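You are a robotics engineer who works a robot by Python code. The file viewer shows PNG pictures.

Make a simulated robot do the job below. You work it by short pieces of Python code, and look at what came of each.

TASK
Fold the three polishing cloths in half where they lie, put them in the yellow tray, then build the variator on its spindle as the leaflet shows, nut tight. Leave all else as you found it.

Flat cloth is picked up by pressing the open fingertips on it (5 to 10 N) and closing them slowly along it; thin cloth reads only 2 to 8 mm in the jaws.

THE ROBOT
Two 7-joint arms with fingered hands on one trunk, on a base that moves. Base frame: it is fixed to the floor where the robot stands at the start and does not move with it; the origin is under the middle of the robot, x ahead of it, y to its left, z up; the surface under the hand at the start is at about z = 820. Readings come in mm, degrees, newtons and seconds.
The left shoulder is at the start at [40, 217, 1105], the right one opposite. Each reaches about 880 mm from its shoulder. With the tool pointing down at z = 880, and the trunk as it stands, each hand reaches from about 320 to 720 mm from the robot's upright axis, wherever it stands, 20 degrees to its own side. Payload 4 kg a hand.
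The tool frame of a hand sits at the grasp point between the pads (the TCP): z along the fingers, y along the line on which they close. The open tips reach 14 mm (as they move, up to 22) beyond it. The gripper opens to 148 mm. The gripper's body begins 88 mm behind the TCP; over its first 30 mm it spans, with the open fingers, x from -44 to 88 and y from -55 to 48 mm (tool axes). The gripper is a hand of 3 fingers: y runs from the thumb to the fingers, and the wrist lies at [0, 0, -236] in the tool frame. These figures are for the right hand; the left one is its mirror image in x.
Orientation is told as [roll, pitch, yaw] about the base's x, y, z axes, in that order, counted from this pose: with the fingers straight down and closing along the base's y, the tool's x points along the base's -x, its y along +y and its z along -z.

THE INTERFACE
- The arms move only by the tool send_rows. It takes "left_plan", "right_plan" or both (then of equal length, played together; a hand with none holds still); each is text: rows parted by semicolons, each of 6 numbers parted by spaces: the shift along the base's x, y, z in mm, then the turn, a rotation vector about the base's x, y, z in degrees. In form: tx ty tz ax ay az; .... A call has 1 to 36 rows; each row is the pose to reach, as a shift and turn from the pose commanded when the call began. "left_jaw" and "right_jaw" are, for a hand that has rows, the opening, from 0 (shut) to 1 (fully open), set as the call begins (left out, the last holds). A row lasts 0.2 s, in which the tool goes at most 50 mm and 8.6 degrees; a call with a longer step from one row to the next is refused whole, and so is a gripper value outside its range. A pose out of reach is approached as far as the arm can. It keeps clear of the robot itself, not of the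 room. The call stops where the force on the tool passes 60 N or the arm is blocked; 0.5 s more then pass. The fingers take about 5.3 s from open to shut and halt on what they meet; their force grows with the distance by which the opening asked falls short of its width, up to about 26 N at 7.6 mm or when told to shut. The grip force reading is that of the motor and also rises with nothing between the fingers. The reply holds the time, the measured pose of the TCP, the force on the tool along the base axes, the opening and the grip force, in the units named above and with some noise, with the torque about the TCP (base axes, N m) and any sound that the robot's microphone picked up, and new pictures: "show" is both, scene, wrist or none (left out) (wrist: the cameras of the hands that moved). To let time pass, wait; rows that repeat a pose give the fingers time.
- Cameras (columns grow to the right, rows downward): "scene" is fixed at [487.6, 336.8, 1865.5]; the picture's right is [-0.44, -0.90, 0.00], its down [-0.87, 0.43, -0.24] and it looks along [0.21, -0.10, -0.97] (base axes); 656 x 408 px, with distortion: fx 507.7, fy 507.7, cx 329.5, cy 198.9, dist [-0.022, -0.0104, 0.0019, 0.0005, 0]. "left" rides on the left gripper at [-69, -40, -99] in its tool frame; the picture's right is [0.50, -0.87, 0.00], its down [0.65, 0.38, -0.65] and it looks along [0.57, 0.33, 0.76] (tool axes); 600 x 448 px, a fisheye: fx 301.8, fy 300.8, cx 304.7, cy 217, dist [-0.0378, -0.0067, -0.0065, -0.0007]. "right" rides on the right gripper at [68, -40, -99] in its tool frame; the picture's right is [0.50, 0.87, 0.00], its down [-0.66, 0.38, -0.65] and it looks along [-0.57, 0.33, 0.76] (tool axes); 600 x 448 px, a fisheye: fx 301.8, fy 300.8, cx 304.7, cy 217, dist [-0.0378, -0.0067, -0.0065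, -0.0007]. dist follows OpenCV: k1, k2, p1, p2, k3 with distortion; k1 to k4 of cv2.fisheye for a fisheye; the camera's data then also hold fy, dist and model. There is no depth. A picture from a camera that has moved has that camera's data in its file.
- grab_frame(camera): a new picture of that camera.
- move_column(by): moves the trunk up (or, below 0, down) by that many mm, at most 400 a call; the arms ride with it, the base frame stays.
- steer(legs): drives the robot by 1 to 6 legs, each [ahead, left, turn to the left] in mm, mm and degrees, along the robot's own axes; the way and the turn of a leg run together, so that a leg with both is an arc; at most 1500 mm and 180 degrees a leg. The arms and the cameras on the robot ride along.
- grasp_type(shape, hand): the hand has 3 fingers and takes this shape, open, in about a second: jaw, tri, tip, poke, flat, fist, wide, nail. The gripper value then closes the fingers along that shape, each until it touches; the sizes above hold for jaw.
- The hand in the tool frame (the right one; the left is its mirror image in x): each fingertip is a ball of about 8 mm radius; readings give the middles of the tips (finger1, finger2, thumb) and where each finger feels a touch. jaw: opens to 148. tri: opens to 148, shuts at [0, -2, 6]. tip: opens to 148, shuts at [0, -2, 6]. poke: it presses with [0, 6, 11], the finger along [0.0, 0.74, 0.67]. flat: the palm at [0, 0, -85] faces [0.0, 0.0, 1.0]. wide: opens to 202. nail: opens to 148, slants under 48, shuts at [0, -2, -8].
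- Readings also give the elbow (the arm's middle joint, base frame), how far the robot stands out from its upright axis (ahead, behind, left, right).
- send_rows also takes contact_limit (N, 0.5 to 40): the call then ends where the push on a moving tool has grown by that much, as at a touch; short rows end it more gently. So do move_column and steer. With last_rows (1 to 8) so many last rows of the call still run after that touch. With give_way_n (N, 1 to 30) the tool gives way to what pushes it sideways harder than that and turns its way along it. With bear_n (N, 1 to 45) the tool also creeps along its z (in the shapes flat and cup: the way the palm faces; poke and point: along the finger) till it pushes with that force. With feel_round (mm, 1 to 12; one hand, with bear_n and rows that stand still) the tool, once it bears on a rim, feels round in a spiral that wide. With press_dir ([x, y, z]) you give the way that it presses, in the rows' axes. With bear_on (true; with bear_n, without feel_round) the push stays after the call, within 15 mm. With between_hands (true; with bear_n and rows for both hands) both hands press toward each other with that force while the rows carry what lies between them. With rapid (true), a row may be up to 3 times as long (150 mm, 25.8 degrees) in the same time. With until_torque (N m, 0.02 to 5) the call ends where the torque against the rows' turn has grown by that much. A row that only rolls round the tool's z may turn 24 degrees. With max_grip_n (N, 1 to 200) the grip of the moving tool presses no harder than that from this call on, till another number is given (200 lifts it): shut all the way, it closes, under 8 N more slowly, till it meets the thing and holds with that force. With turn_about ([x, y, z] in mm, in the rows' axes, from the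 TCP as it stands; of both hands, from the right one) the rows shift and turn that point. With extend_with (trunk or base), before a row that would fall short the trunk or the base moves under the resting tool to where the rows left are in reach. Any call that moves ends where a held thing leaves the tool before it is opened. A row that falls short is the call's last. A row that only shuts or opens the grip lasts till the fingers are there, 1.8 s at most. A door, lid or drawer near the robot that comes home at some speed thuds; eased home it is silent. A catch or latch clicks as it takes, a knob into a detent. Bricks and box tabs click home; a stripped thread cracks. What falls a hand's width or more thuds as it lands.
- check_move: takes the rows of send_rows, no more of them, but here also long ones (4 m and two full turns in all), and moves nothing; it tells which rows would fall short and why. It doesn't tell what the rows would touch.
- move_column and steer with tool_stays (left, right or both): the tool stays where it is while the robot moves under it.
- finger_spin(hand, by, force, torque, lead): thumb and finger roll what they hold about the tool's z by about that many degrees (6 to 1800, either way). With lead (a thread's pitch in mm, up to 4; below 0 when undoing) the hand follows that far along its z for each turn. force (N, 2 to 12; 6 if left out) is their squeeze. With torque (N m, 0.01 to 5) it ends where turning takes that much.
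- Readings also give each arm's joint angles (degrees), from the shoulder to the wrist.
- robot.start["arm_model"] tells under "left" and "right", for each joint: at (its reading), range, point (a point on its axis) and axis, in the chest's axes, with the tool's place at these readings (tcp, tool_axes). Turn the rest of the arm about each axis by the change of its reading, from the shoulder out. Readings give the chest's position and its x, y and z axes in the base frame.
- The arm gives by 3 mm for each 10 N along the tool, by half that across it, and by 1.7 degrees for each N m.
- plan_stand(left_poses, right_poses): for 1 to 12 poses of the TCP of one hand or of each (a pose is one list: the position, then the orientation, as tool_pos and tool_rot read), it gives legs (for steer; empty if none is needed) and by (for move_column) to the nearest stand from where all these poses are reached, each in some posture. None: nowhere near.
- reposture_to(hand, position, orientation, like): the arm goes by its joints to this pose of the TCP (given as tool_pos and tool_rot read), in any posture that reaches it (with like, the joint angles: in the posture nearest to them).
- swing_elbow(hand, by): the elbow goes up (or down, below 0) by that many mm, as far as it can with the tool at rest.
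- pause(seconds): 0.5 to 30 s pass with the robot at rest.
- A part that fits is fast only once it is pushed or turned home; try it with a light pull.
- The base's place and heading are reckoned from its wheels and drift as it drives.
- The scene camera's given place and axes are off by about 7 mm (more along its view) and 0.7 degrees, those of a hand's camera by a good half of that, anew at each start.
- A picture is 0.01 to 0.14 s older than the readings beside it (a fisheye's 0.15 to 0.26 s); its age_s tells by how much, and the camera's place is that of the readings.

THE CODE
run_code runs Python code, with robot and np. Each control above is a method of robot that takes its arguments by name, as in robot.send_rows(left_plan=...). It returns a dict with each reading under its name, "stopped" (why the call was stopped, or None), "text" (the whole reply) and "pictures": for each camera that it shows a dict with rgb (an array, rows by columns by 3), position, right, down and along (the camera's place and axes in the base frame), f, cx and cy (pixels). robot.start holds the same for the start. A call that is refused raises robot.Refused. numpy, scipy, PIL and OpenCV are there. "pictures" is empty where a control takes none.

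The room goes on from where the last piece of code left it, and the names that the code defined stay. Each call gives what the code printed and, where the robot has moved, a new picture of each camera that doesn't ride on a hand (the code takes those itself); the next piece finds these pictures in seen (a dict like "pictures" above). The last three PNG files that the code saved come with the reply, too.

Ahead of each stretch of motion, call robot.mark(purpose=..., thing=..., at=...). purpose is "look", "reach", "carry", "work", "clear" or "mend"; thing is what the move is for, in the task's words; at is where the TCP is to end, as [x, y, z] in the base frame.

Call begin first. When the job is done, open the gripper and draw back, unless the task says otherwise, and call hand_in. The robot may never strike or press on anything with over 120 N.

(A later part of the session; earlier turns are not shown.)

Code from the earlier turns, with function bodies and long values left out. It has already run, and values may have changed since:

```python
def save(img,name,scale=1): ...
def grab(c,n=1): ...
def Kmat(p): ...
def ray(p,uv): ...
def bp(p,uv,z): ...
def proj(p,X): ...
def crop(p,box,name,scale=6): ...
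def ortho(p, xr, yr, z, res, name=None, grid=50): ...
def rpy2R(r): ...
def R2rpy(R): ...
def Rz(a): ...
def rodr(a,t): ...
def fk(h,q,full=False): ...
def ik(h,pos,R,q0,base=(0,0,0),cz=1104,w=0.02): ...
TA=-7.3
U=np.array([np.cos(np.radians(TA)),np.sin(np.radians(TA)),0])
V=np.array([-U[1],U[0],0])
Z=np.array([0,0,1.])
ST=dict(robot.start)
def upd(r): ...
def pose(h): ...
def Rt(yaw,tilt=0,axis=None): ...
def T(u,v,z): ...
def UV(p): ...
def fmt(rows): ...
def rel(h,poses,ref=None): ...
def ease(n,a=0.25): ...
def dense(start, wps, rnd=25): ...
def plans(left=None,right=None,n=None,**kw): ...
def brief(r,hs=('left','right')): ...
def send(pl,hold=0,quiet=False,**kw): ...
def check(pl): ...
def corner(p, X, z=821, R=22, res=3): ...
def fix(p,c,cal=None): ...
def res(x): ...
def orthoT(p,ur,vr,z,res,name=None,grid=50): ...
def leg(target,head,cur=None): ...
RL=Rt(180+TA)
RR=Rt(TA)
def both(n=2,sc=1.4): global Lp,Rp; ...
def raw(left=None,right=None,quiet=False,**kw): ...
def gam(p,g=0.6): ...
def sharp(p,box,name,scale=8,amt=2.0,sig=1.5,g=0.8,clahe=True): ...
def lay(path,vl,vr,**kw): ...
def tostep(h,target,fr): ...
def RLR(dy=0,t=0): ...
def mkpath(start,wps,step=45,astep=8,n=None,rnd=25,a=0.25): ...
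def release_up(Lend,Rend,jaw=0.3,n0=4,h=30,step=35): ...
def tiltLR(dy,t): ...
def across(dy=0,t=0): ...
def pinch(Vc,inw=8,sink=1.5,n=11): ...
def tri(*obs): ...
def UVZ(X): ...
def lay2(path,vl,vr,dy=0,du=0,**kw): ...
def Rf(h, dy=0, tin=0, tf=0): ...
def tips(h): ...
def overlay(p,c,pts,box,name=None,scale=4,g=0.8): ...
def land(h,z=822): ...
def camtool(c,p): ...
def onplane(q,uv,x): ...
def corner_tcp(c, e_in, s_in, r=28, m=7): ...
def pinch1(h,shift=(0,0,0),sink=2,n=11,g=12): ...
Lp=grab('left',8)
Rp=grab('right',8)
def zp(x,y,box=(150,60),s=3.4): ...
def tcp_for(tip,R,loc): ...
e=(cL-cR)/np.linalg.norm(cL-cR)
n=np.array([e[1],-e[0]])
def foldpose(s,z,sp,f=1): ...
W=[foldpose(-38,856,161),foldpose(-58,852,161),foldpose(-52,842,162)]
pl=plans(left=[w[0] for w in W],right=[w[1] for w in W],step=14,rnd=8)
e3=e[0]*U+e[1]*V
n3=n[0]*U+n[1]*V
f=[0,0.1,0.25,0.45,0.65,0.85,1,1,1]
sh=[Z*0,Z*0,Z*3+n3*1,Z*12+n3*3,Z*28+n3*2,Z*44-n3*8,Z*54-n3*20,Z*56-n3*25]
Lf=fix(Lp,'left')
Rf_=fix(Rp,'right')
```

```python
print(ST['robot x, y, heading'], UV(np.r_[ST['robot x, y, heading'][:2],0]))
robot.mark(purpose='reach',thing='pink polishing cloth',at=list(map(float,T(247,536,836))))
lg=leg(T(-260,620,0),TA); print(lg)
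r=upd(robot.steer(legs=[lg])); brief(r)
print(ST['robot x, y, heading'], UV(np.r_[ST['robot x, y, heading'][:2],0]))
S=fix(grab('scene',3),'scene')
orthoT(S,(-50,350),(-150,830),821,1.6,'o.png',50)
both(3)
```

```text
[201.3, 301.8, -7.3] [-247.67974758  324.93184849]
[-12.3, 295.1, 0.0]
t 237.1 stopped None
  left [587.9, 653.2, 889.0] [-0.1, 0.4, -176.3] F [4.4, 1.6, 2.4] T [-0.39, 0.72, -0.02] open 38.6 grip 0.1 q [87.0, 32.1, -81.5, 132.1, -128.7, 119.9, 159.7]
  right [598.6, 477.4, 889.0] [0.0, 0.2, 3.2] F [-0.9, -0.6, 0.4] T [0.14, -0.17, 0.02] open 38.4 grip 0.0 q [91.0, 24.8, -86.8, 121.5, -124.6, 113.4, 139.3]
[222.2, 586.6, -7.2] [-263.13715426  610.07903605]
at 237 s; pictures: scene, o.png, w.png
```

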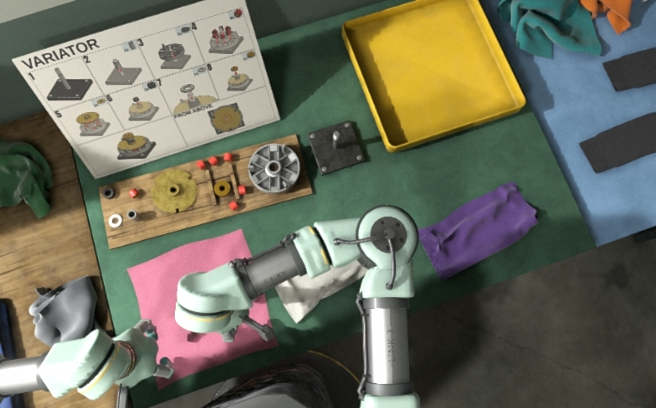

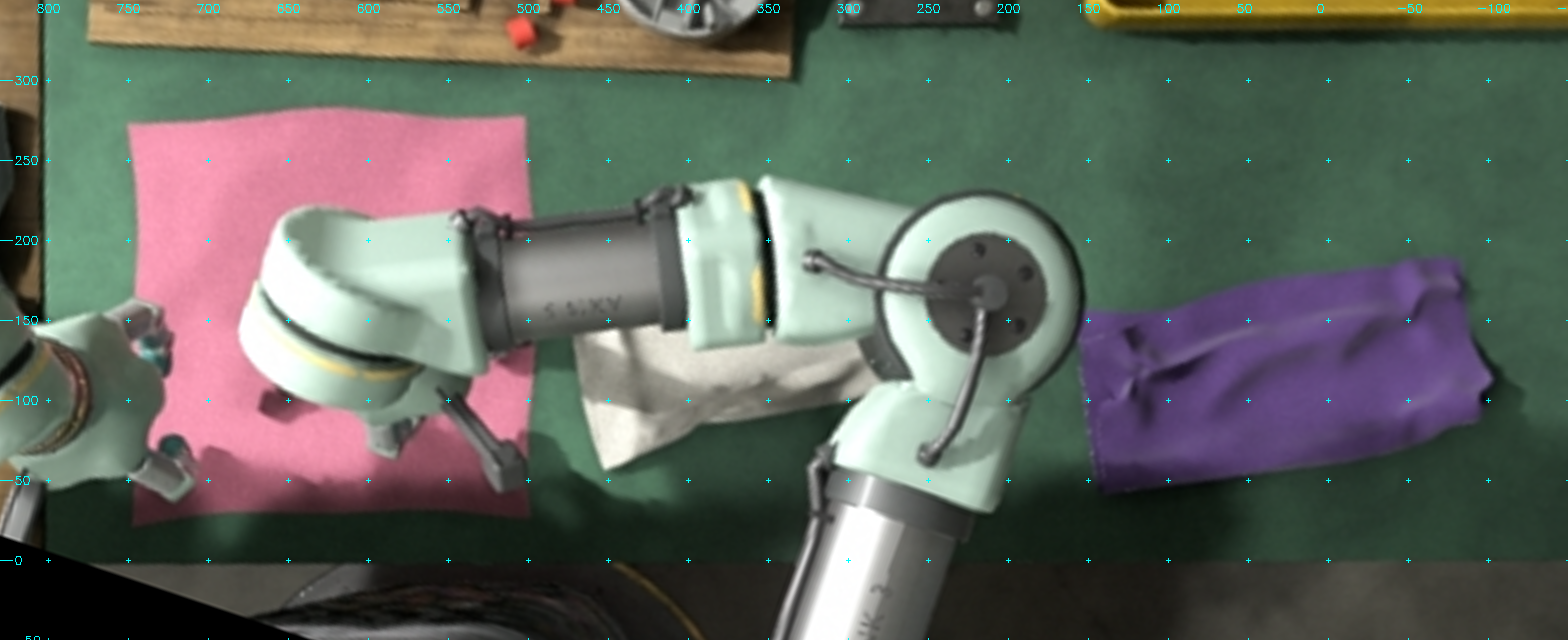

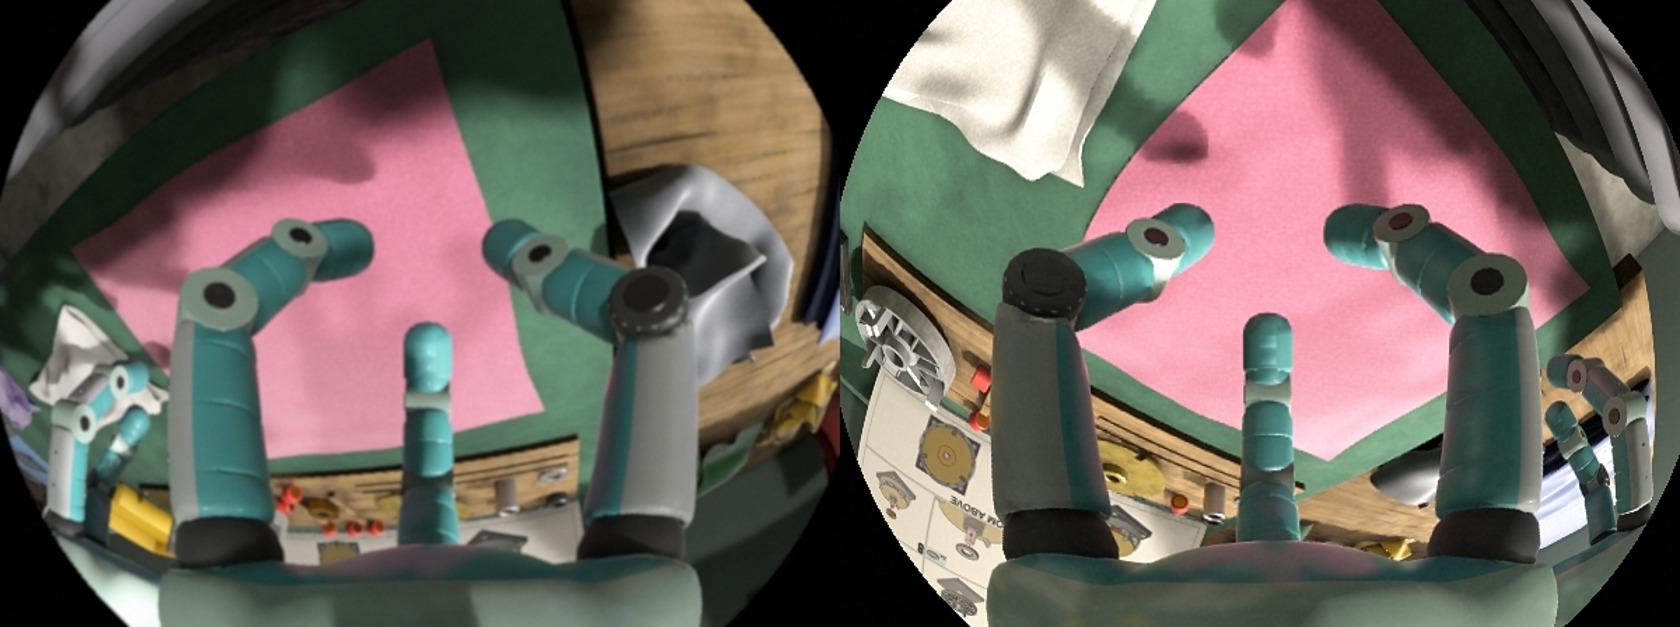

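```python
Lf=fix(Lp,'left');Rf_=fix(Rp,'right')
PICS=[('left',Lp),('right',Rp)]
for nm,p,q in [('FL',Lf,(544,410)),('NL',Lf,(430,38)),('NR',Lf,(73,247)),('FL',Rf_,(488,461)),('NL',Rf_,(748,288))]:
    print(nm,UVZ(bp(p,(q[0]/1.4-.15,q[1]/1.4-.15),821)))
```

```text
FL [271.6 751.7 821. ]
NL [ 23.1 749.2 821. ]
NR [ 29.  508.9 821. ]
FL [273.7 752.  821. ]
NL [ 22.8 746.5 821. ]
at 237 s; pictures: none, as the robot has not moved
```

```python
pl=plans(left=[(T(225,711,885),RL),(T(243,711,858),RL),(T(243,711,831),RL)],right=[(T(228,535,885),RR),(T(246,535,858),RR),(T(246,535,831),RR)],step=28,rnd=15)
r=send(pl,hold=1)
both(2)
PICS+=[('left',Lp),('right',Rp)]
```

```text
t 239.3 stopped None
  left [737.0, 622.4, 835.3] [0.1, 0.2, 172.9] F [3.7, 3.0, 10.9] T [-0.52, 0.66, 0.04] open 39.8 grip 0.0 q [85.7, 25.9, -89.6, 96.6, -128.7, 107.8, 126.0]
  right [717.0, 447.6, 835.7] [0.0, -0.3, -7.2] F [0.0, -0.2, 9.5] T [0.05, 0.04, 0.05] open 39.3 grip 0.2 q [86.7, 23.3, -91.0, 95.1, -127.4, 106.4, 128.3]
  extra {"left joints allow a turn about the tool's z of": [310.0, -70.0], "right joints allow a turn about the tool's z of": [70.0, -310.0]}
at 239 s; pictures: scene, w.png
```

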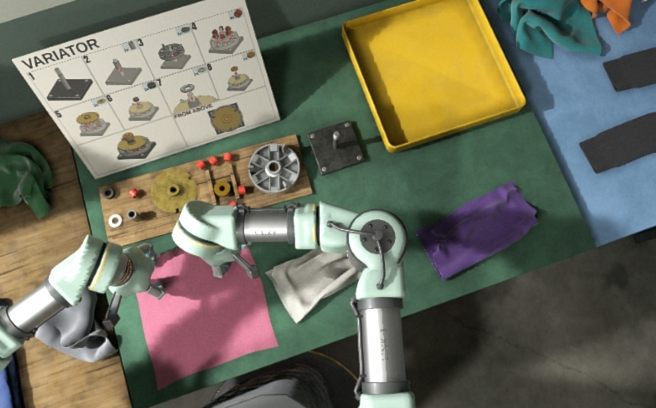

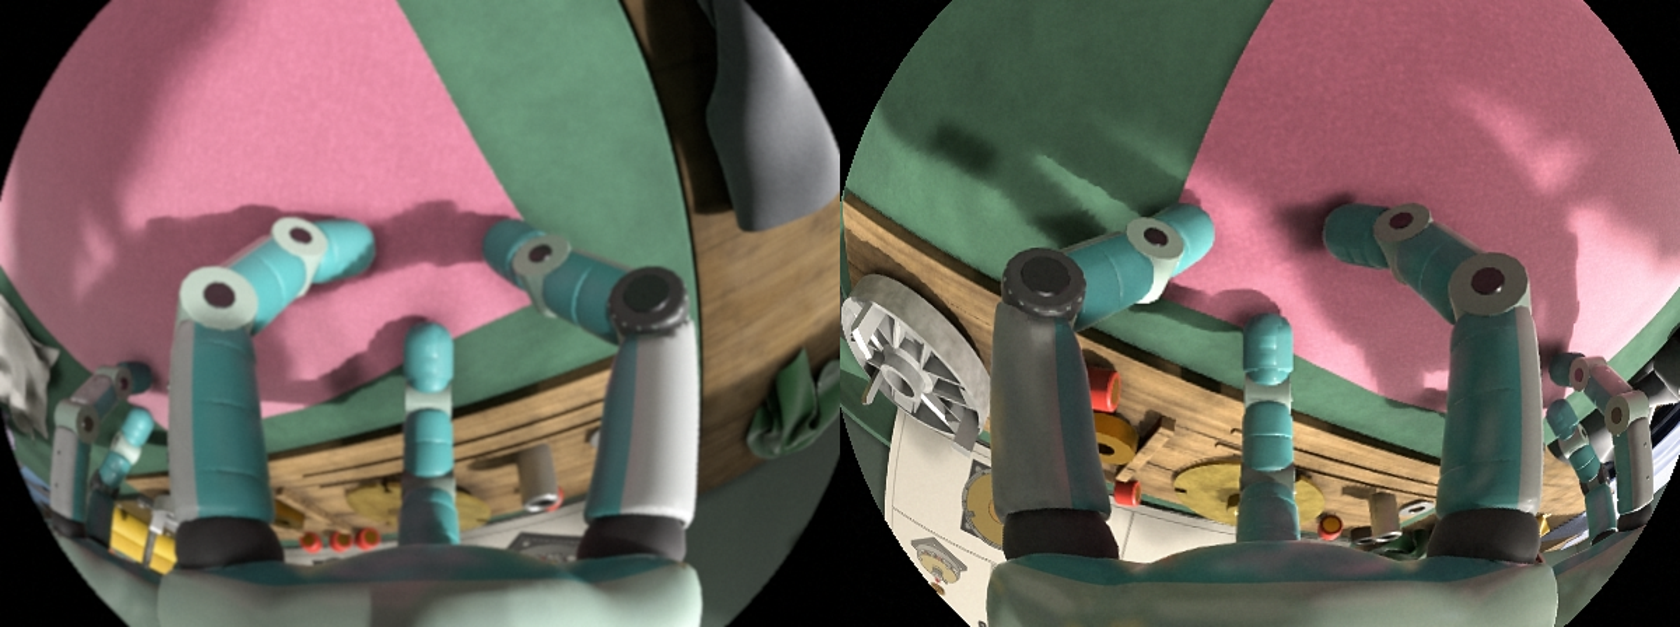

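```python
robot.mark(purpose='work',thing='pink polishing cloth',at=list(map(float,T(246,544,868))))
r=pinch1('right',shift=10*V)
r=pinch1('left',shift=-11*V)
r=raw(left=[Z*z for z in (3,9,18,28,38)],right=[Z*z for z in (3,9,18,28,38)])
print(ST['left_fingertips'],ST['right_fingertips'],UVZ(pose('left')[0]),UVZ(pose('right')[0]))
both(2)
```

```text
t 242.1 stopped None
  right [719.1, 455.6, 832.8] [-0.3, -0.3, -7.4] F [-1.7, -5.6, 9.9] T [-0.07, -0.01, -0.03] open 18.1 grip 11.4 q [86.5, 21.8, -91.2, 93.8, -127.7, 106.6, 128.7]
  extra {'left_mean force': [3.53, 4.68, 12.52], 'right_mean force': [-1.0, -5.02, 8.14], "right joints allow a turn about the tool's z of": [60.0, -310.0]}
[[9.1, 2.5, 1.4], [-2.9, 1.3, 1.0], [0.4, -13.0, 2.7]]
t 244.4 stopped stopped in row 8 (left hand): the held thing left the tool; the commanded pose is now the measured one
  left [736.1, 610.6, 835.5] [0.0, 0.1, 172.8] F [2.9, 1.7, 9.7] T [-0.5, 0.8, -0.02] open 17.6 grip 0.0 q [85.8, 24.2, -89.6, 95.7, -128.8, 108.0, 126.8]
  extra {"left joints allow a turn about the tool's z of": [310.0, -70.0], 'stopped in row 8 (left hand)': 'the held thing left the tool; the commanded pose is now the measured one'}
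[[-7.5, 3.0, 6.5], [8.8, 3.8, 5.9], [-0.4, -25.3, 6.1]]
t 246.1 stopped None
  left [737.0, 611.6, 870.4] [0.0, 0.1, 172.8] F [4.5, 2.7, 1.8] T [-0.58, 0.73, -0.01] open 0.0 grip 0.1 q [89.6, 24.4, -88.7, 96.2, -126.6, 111.1, 125.5]
  right [720.1, 456.3, 870.2] [-0.3, -0.2, -7.4] F [-0.5, -0.2, -0.3] T [0.06, -0.08, 0.01] open 13.9 grip 11.9 q [90.6, 21.9, -90.2, 94.5, -125.4, 109.7, 127.6]
  extra {"left joints allow a turn about the tool's z of": [300.0, -70.0], "right joints allow a turn about the tool's z of": [70.0, -300.0]}
[[-6.9, 2.2, 8.0], [7.1, 1.9, 8.2], [0.2, -12.2, 5.9]] [[9.1, 2.5, 1.4], [-1.9, 0.7, 2.5], [-0.1, -11.1, 2.5]] [244.3 700.3 870.4] [247.3 544.1 870.2]
at 246 s; pictures: scene, w.png
```

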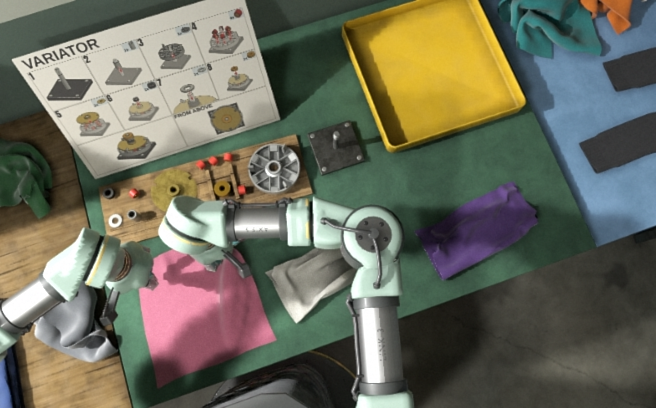

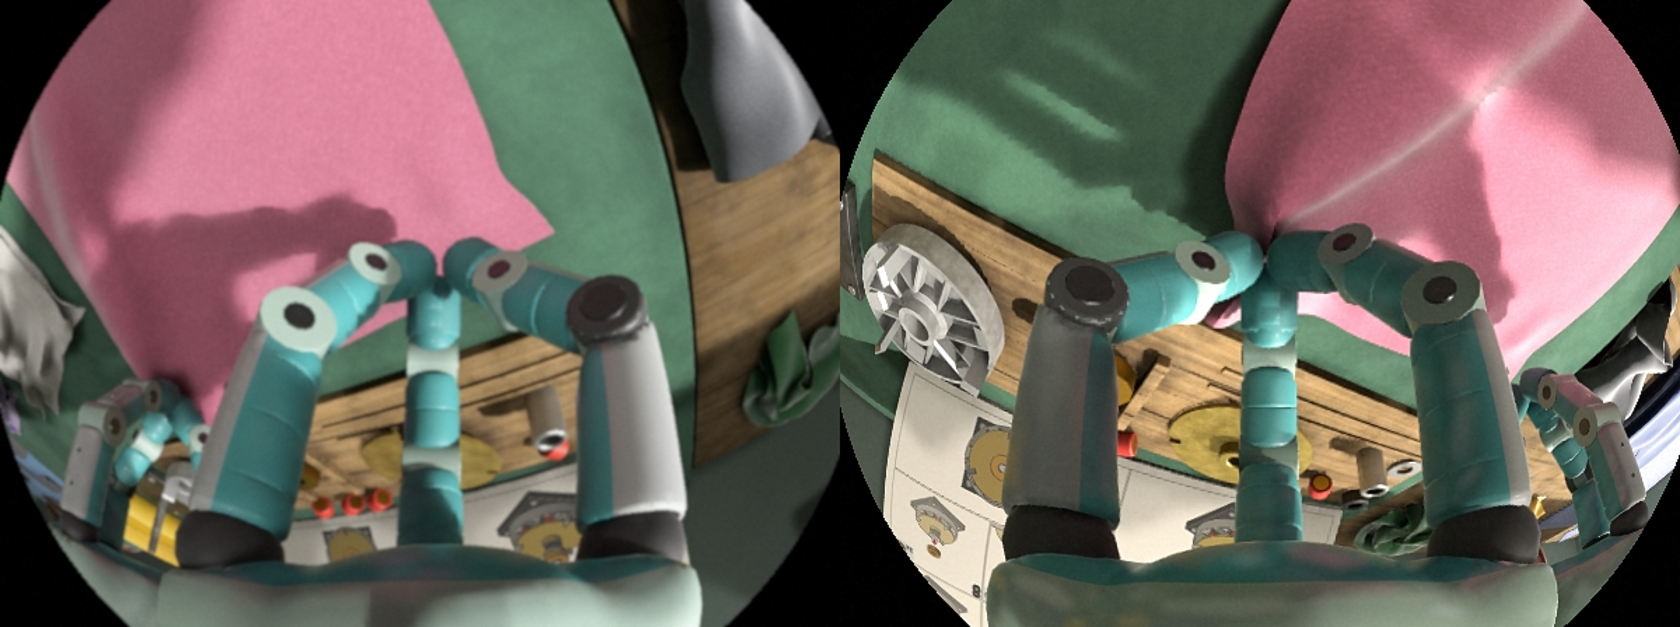

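```python
both(3)
Lf=fix(Lp,'left')
orthoT(Lf,(140,320),(600,790),822,4,'a.png',20)
S=fix(grab('scene',3),'scene')
orthoT(S,(-20,330),(450,830),821,2.5,'o.png',50)
```

```text
at 246 s; pictures: w.png, a.png, o.png
```

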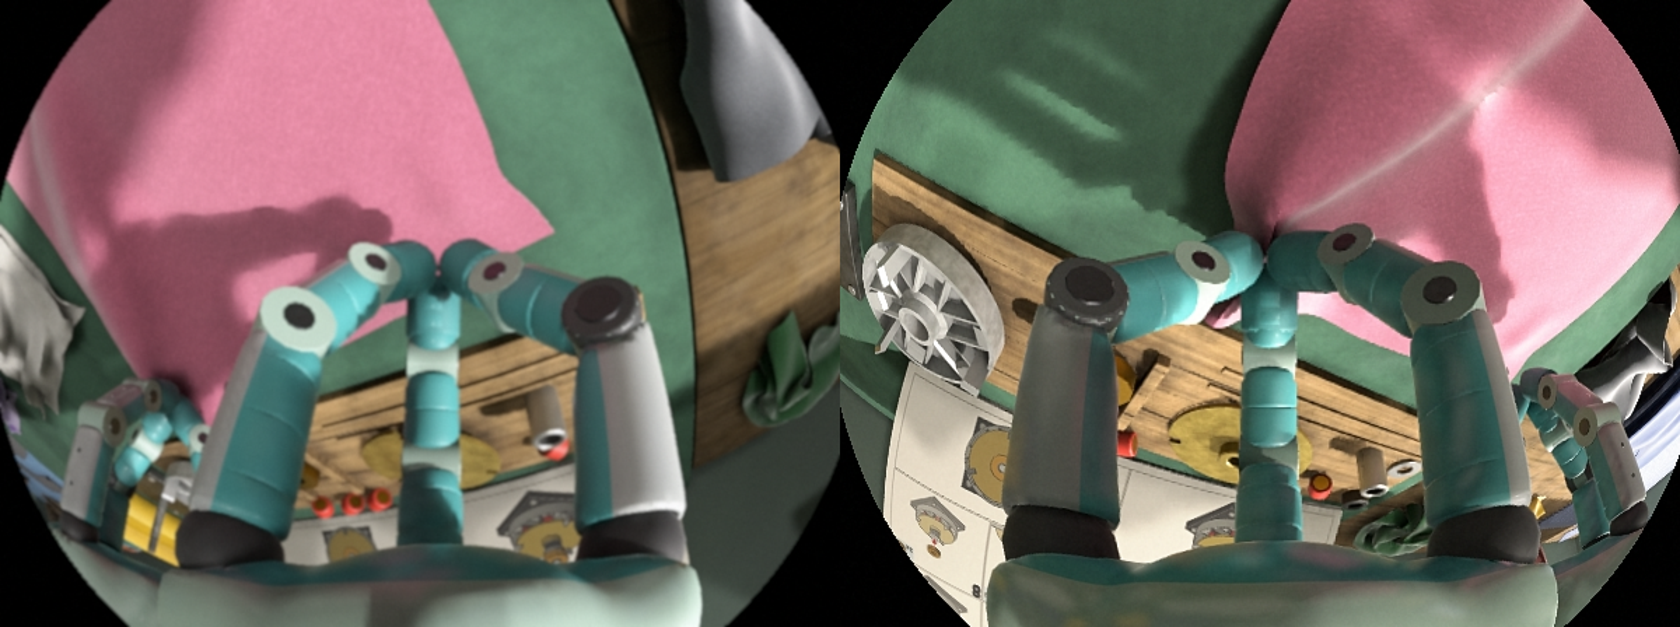

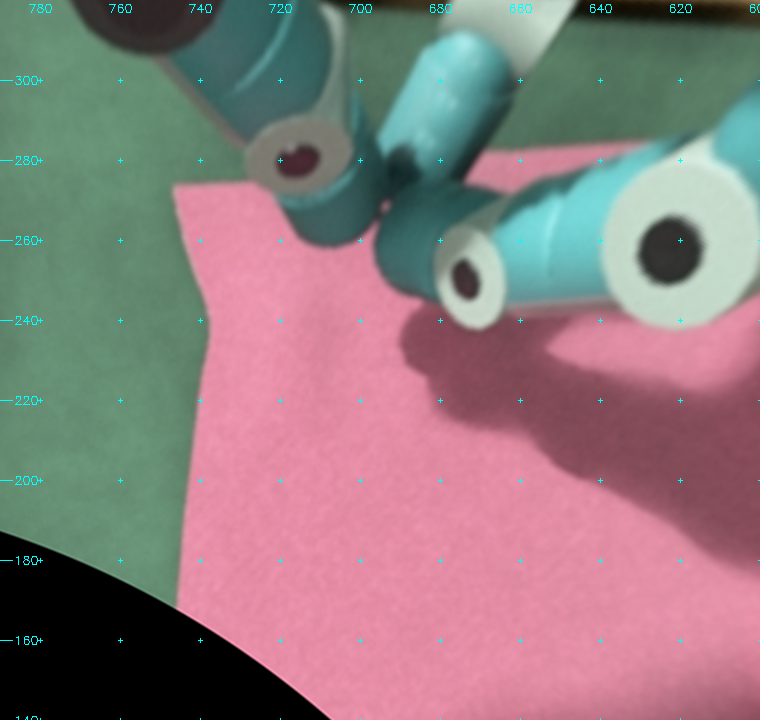

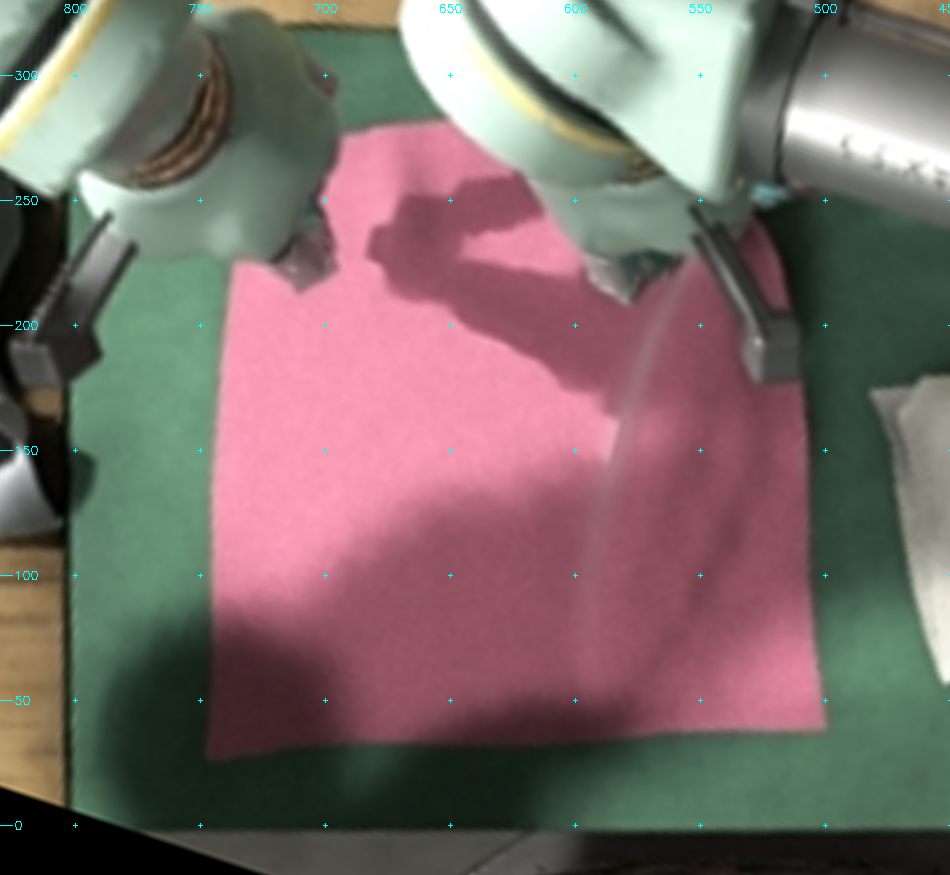

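```python
def pinch2(h,shift=(0,0,0),sink=2,n=11,g=12):
    r=pinch1(h,shift,sink,n,g)
    k=0
    while r['stopped'] and 'held thing' in r['stopped'] and k<2:
        r=raw(**{h:[-Z*2,-Z*4]+[-Z*5]*5},**{h+'_jaw':0},max_grip_n=g); print(ST[h+'_fingertips']); k+=1
    return r
robot.mark(purpose='mend',thing='pink polishing cloth',at=list(map(float,T(243,703,834))))
p,R=pose('left')
pl={'left':[(p+(T(243,703,868)-p)*f,RL) for f in (0.2,0.4,0.6,0.8,1)]+[(T(243,703,z),RL) for z in (864,857,848,840,834,831.5,831.5)]}
r=send(pl,left_jaw=0.27)
if ST['left_opening']>36 and not r['stopped']:
    r=pinch2('left',shift=-4*V)
both(2)
```

```text
t 248.8 stopped None
  left [736.1, 613.9, 835.1] [0.0, 0.3, 172.9] F [4.9, 3.3, 9.2] T [-0.51, 0.82, 0.0] open 41.2 grip 0.1 q [85.8, 24.8, -89.6, 96.3, -129.0, 108.0, 126.9]
  extra {"left joints allow a turn about the tool's z of": [310.0, -70.0]}
t 251.6 stopped None
  left [736.7, 612.0, 832.6] [-0.3, 0.3, 173.0] F [5.8, 6.5, 10.1] T [-0.36, 0.83, 0.0] open 18.2 grip 12.2 q [85.6, 24.2, -89.8, 95.9, -129.3, 108.0, 127.1]
  extra {'left_mean force': [5.74, 6.2, 8.4], 'right_mean force': [-0.16, -0.37, -0.24], "left joints allow a turn about the tool's z of": [310.0, -70.0]}
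[[-3.9, 1.4, 1.3], [7.1, 2.4, 1.6], [-0.8, -13.8, 3.0]]
at 252 s; pictures: scene, w.png
```

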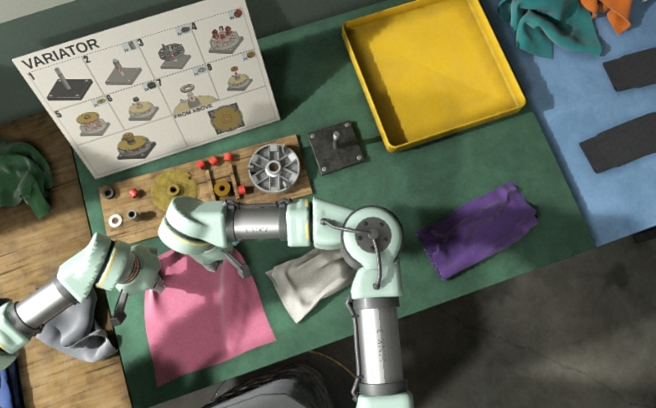

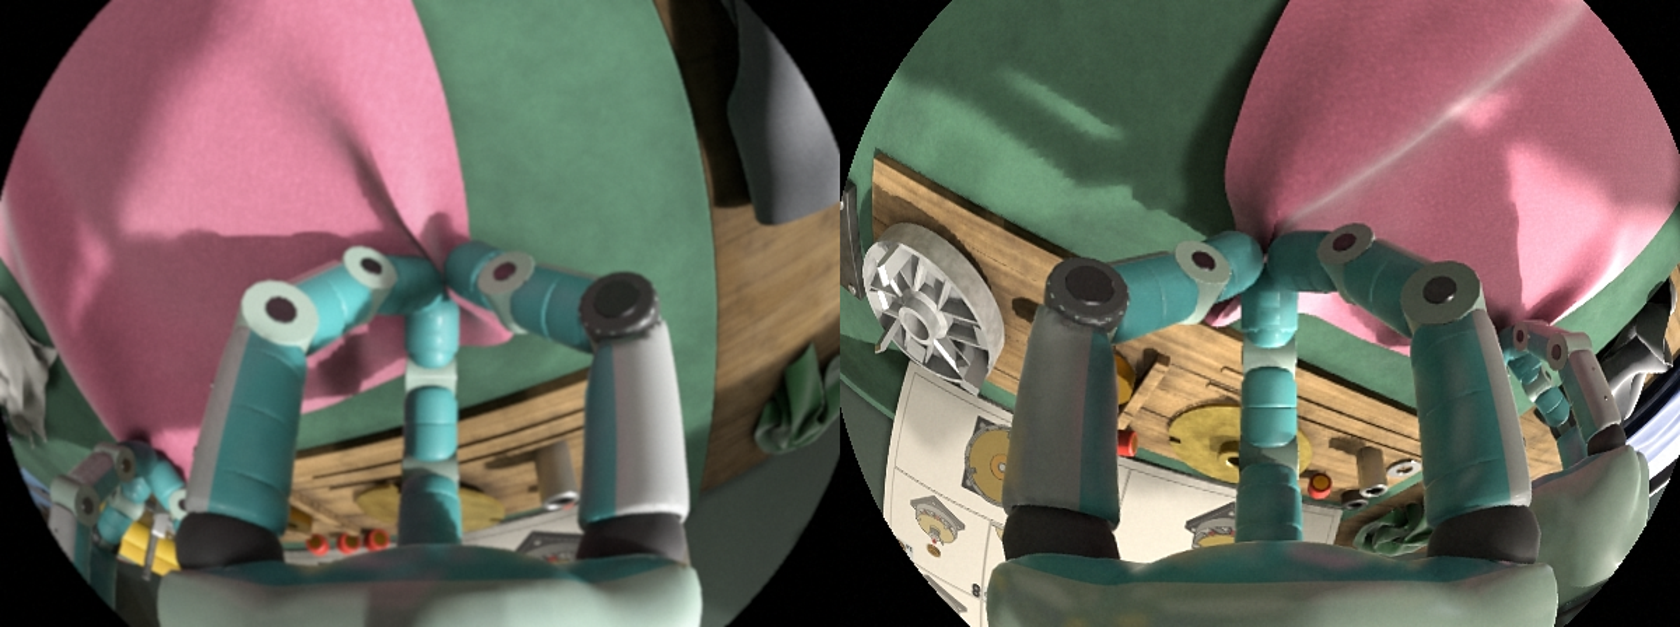

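```python
robot.mark(purpose='work',thing='pink polishing cloth',at=list(map(float,T(256,546,1068))))
vl,vr=705,547
pl=plans(left=[(T(243,701,880),RL),(T(232,703,950),RL),(T(236,vl,1015),RL),(T(256,vl,1068),RL)],right=[(T(245,545,890),RR),(T(233,546,950),RR),(T(236,vr,1015),RR),(T(256,vr,1068),RR)],step=28)
r=send(pl,hold=1)
both(2)
PICS+=[('left',Lp),('right',Rp)]
```

```text
t 254.4 stopped None
  left [747.6, 613.3, 1065.2] [0.4, -0.2, 172.4] F [4.4, 1.8, 1.5] T [-0.42, 0.72, -0.03] open 12.3 grip 12.2 q [112.1, 21.0, -88.6, 82.4, -115.3, 126.6, 108.1]
  right [729.5, 457.8, 1068.2] [-0.1, 0.2, -7.4] F [-0.3, -0.5, -0.2] T [0.1, -0.08, 0.0] open 13.9 grip 11.8 q [113.0, 17.7, -89.8, 79.8, -113.8, 125.7, 110.3]
  extra {"left joints allow a turn about the tool's z of": [280.0, -90.0], "right joints allow a turn about the tool's z of": [80.0, -280.0]}
at 255 s; pictures: scene, w.png
```

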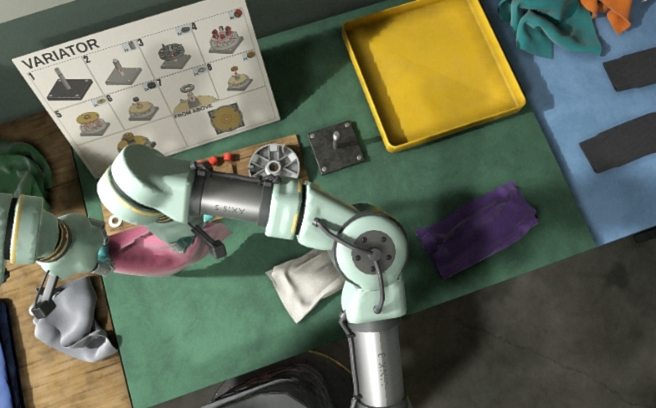

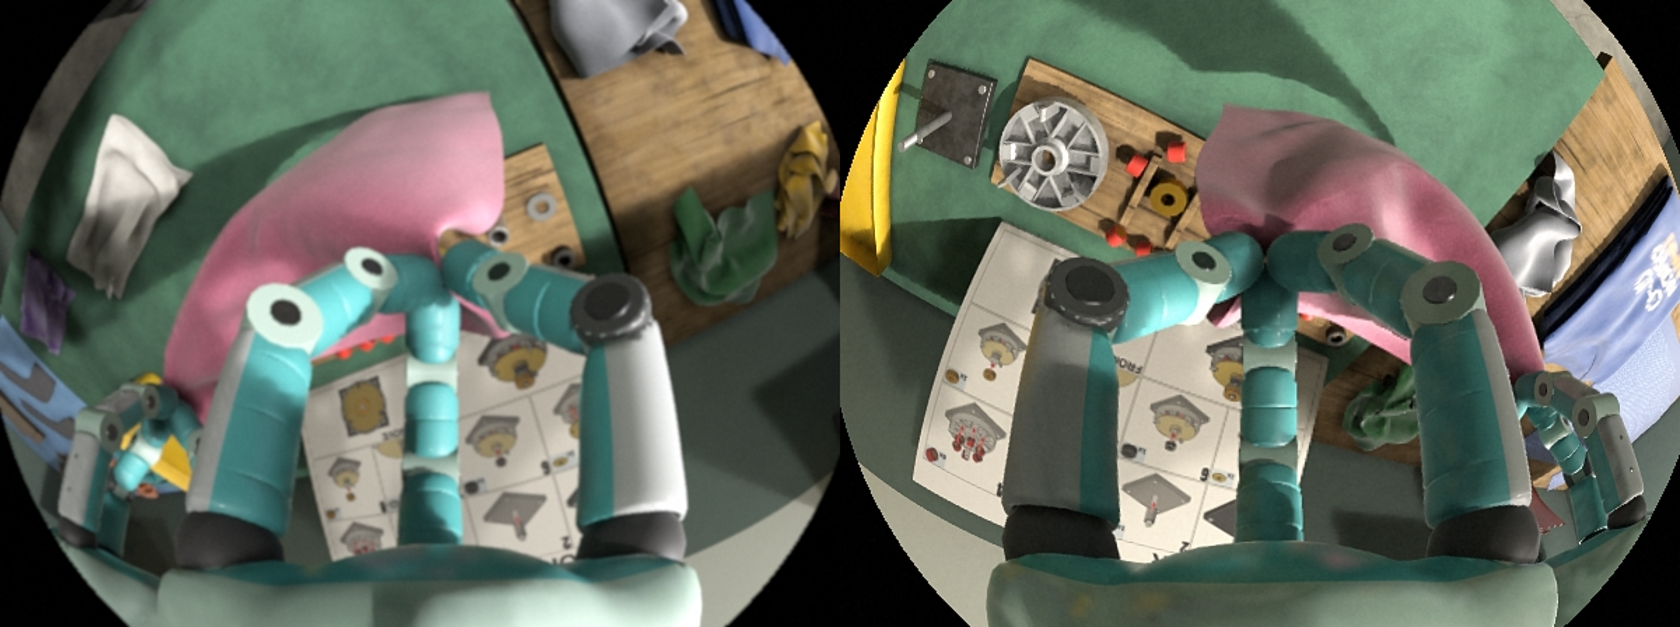

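```python
both(10)
PICS+=[('left',Lp),('right',Rp)]; P_pul=Rp
sharp(Rp,(30,20,280,200),'a.png',6,1.2)
robot.mark(purpose='work',thing='pink polishing cloth',at=list(map(float,T(75,547,918))))
pl=lay([(256,1046),(215,1002),(165,948),(135,924),(75,918)],vl,vr,step=22)
r=send(pl,hold=1)
both(2)
S=fix(grab('scene',3),'scene')
orthoT(S,(-20,330),(450,830),821,2.5,'o.png',50)
```

```text
t 259.3 stopped None
  left [570.0, 637.9, 917.5] [-0.1, 0.0, 172.9] F [5.2, 2.6, 2.7] T [-0.57, 0.86, 0.0] open 12.3 grip 12.2 q [91.2, 28.6, -80.0, 132.9, -123.1, 120.0, 153.9]
  right [549.2, 481.0, 918.4] [0.2, -0.4, -7.4] F [0.4, -0.4, -0.2] T [0.1, 0.07, -0.03] open 13.9 grip 12.0 q [92.2, 24.2, -81.1, 131.4, -122.7, 118.3, 158.2]
  extra {"left joints allow a turn about the tool's z of": [330.0, -50.0], "right joints allow a turn about the tool's z of": [40.0, -340.0]}
at 259 s; pictures: scene, a.png, w.png, o.png
```

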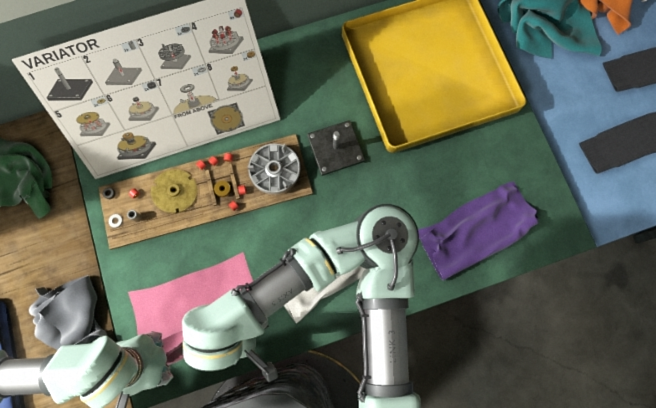

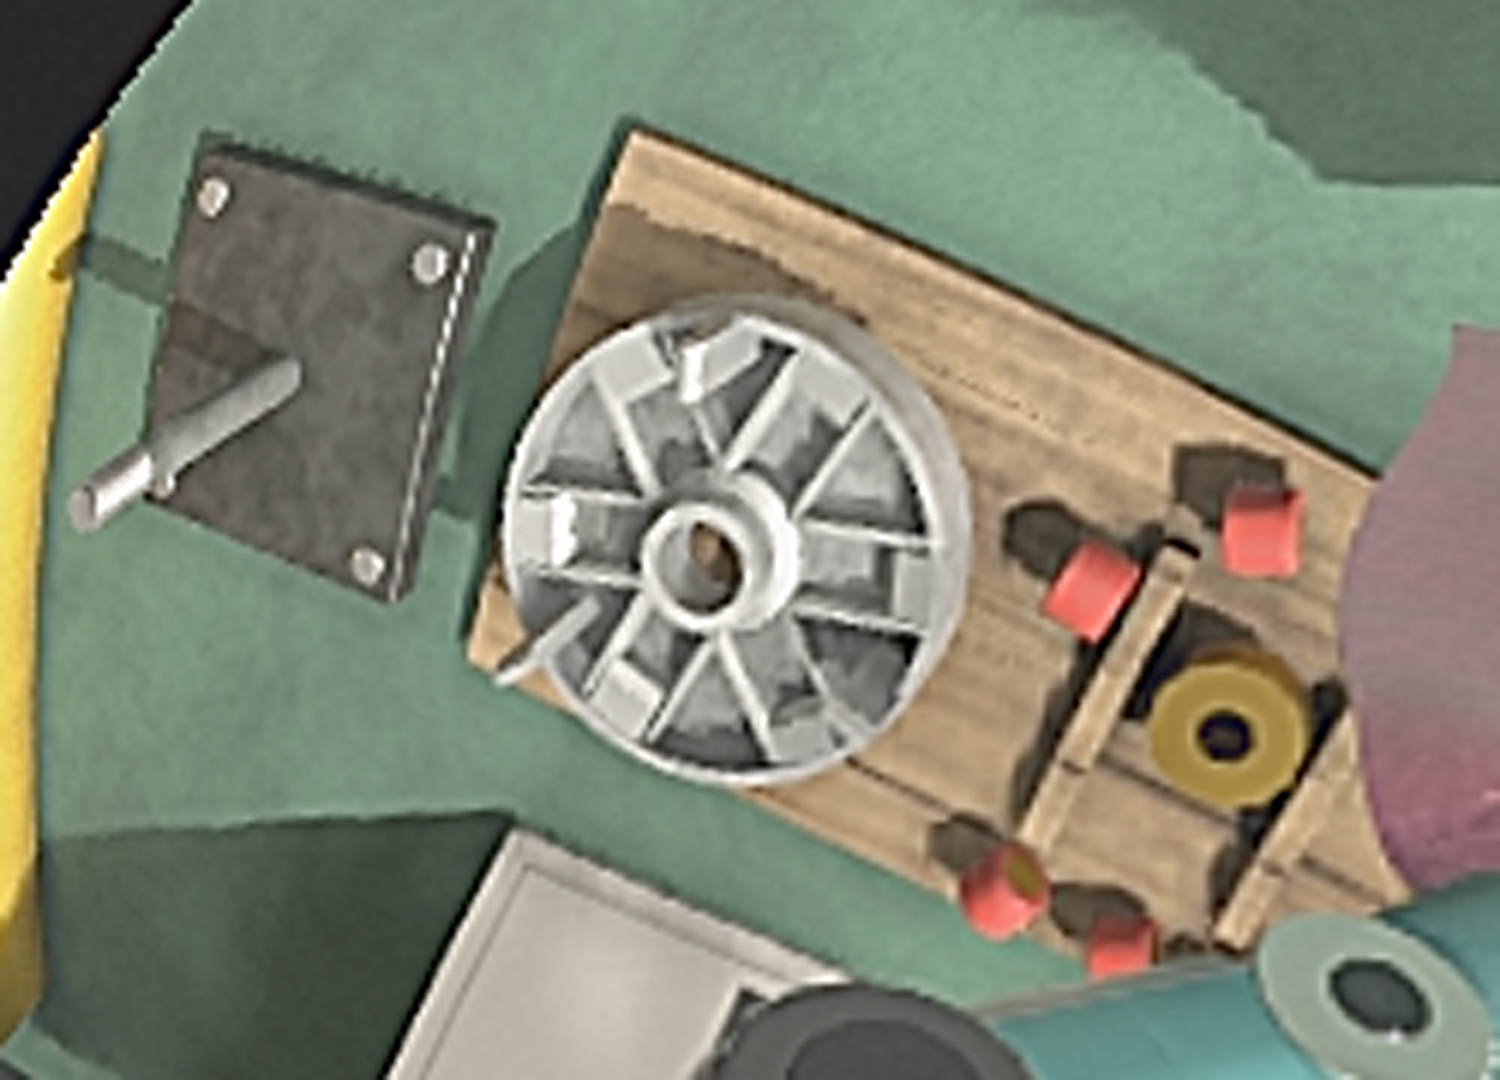

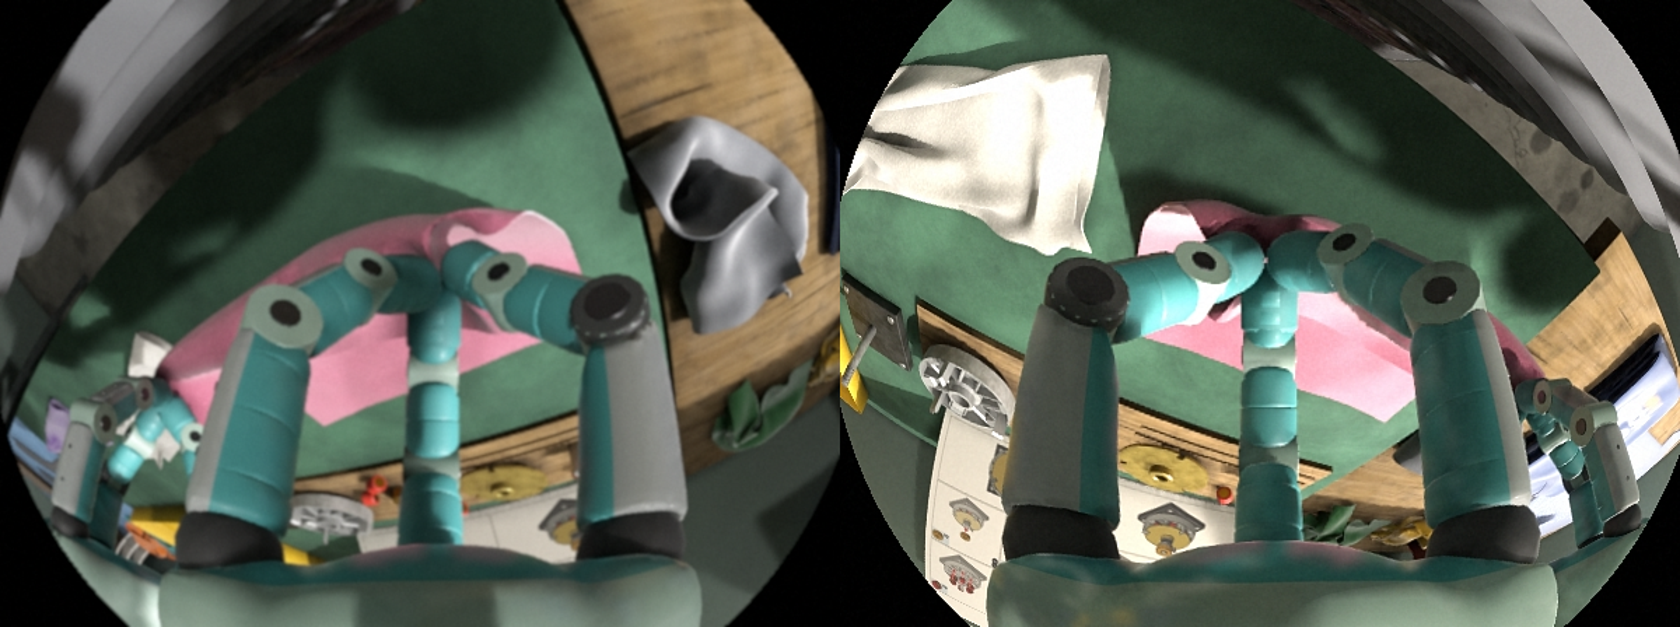

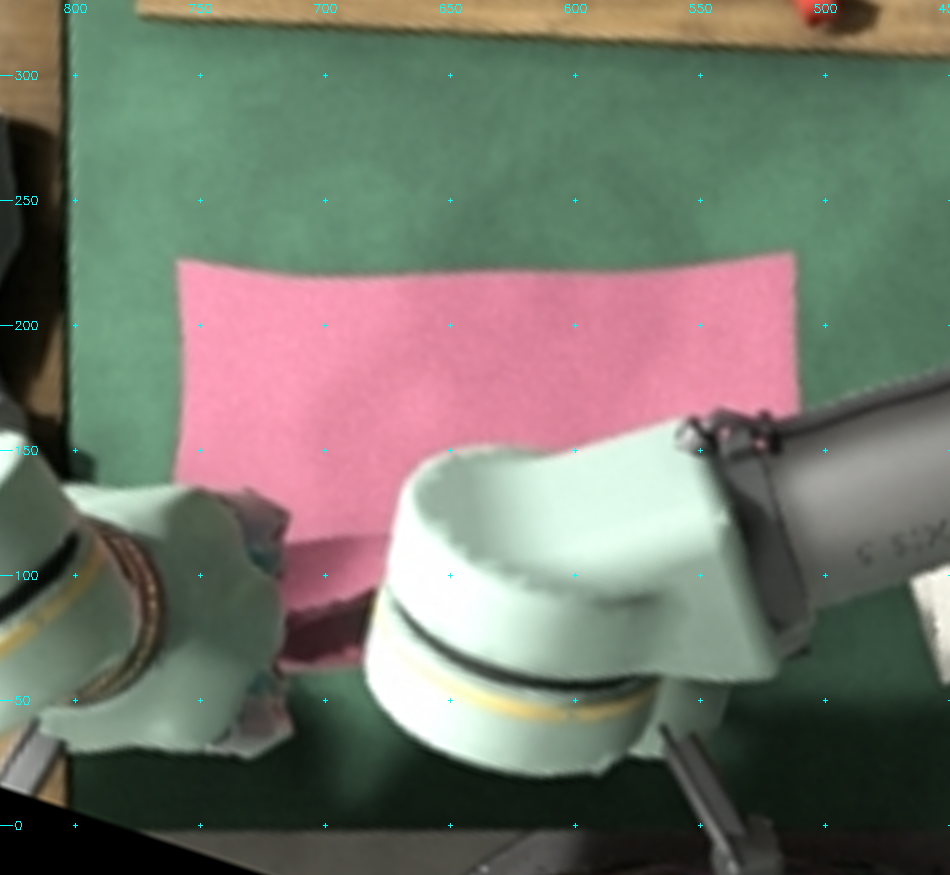

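```python
vl,vr=715,557
robot.mark(purpose='work',thing='pink polishing cloth',at=list(map(float,T(188,vr,846))))
pl=lay([(130,905),(192,868),(187,846)],vl,vr,step=20,rnd=20)
r=send(pl,hold=1)
both(3)
Lf=fix(Lp,'left');Rf_=fix(Rp,'right')
orthoT(Lf,(70,270),(600,800),822,3.5,'a.png',20)
orthoT(Rf_,(70,270),(470,670),822,3.5,'b.png',20)
```

```text
t 261.5 stopped stopped in row 9 (right hand): the held thing left the tool; the commanded pose is now the measured one
  left [683.2, 633.2, 861.4] [-0.1, -0.1, 172.9] F [4.5, 2.7, 2.8] T [-0.58, 0.74, -0.01] open 11.9 grip 12.2 q [87.9, 29.5, -88.2, 110.6, -127.9, 111.6, 134.5]
  right [663.1, 476.9, 860.9] [-0.3, 0.1, -6.9] F [-0.2, -0.2, 0.3] T [0.05, -0.04, -0.01] open 1.8 grip 0.0 q [88.9, 22.6, -89.7, 107.3, -126.8, 110.2, 138.9]
  extra {"left joints allow a turn about the tool's z of": [320.0, -60.0], "right joints allow a turn about the tool's z of": [60.0, -320.0], 'stopped in row 9 (right hand)': 'the held thing left the tool; the commanded pose is now the measured one'}
at 262 s; pictures: scene, w.png, a.png, b.png
```

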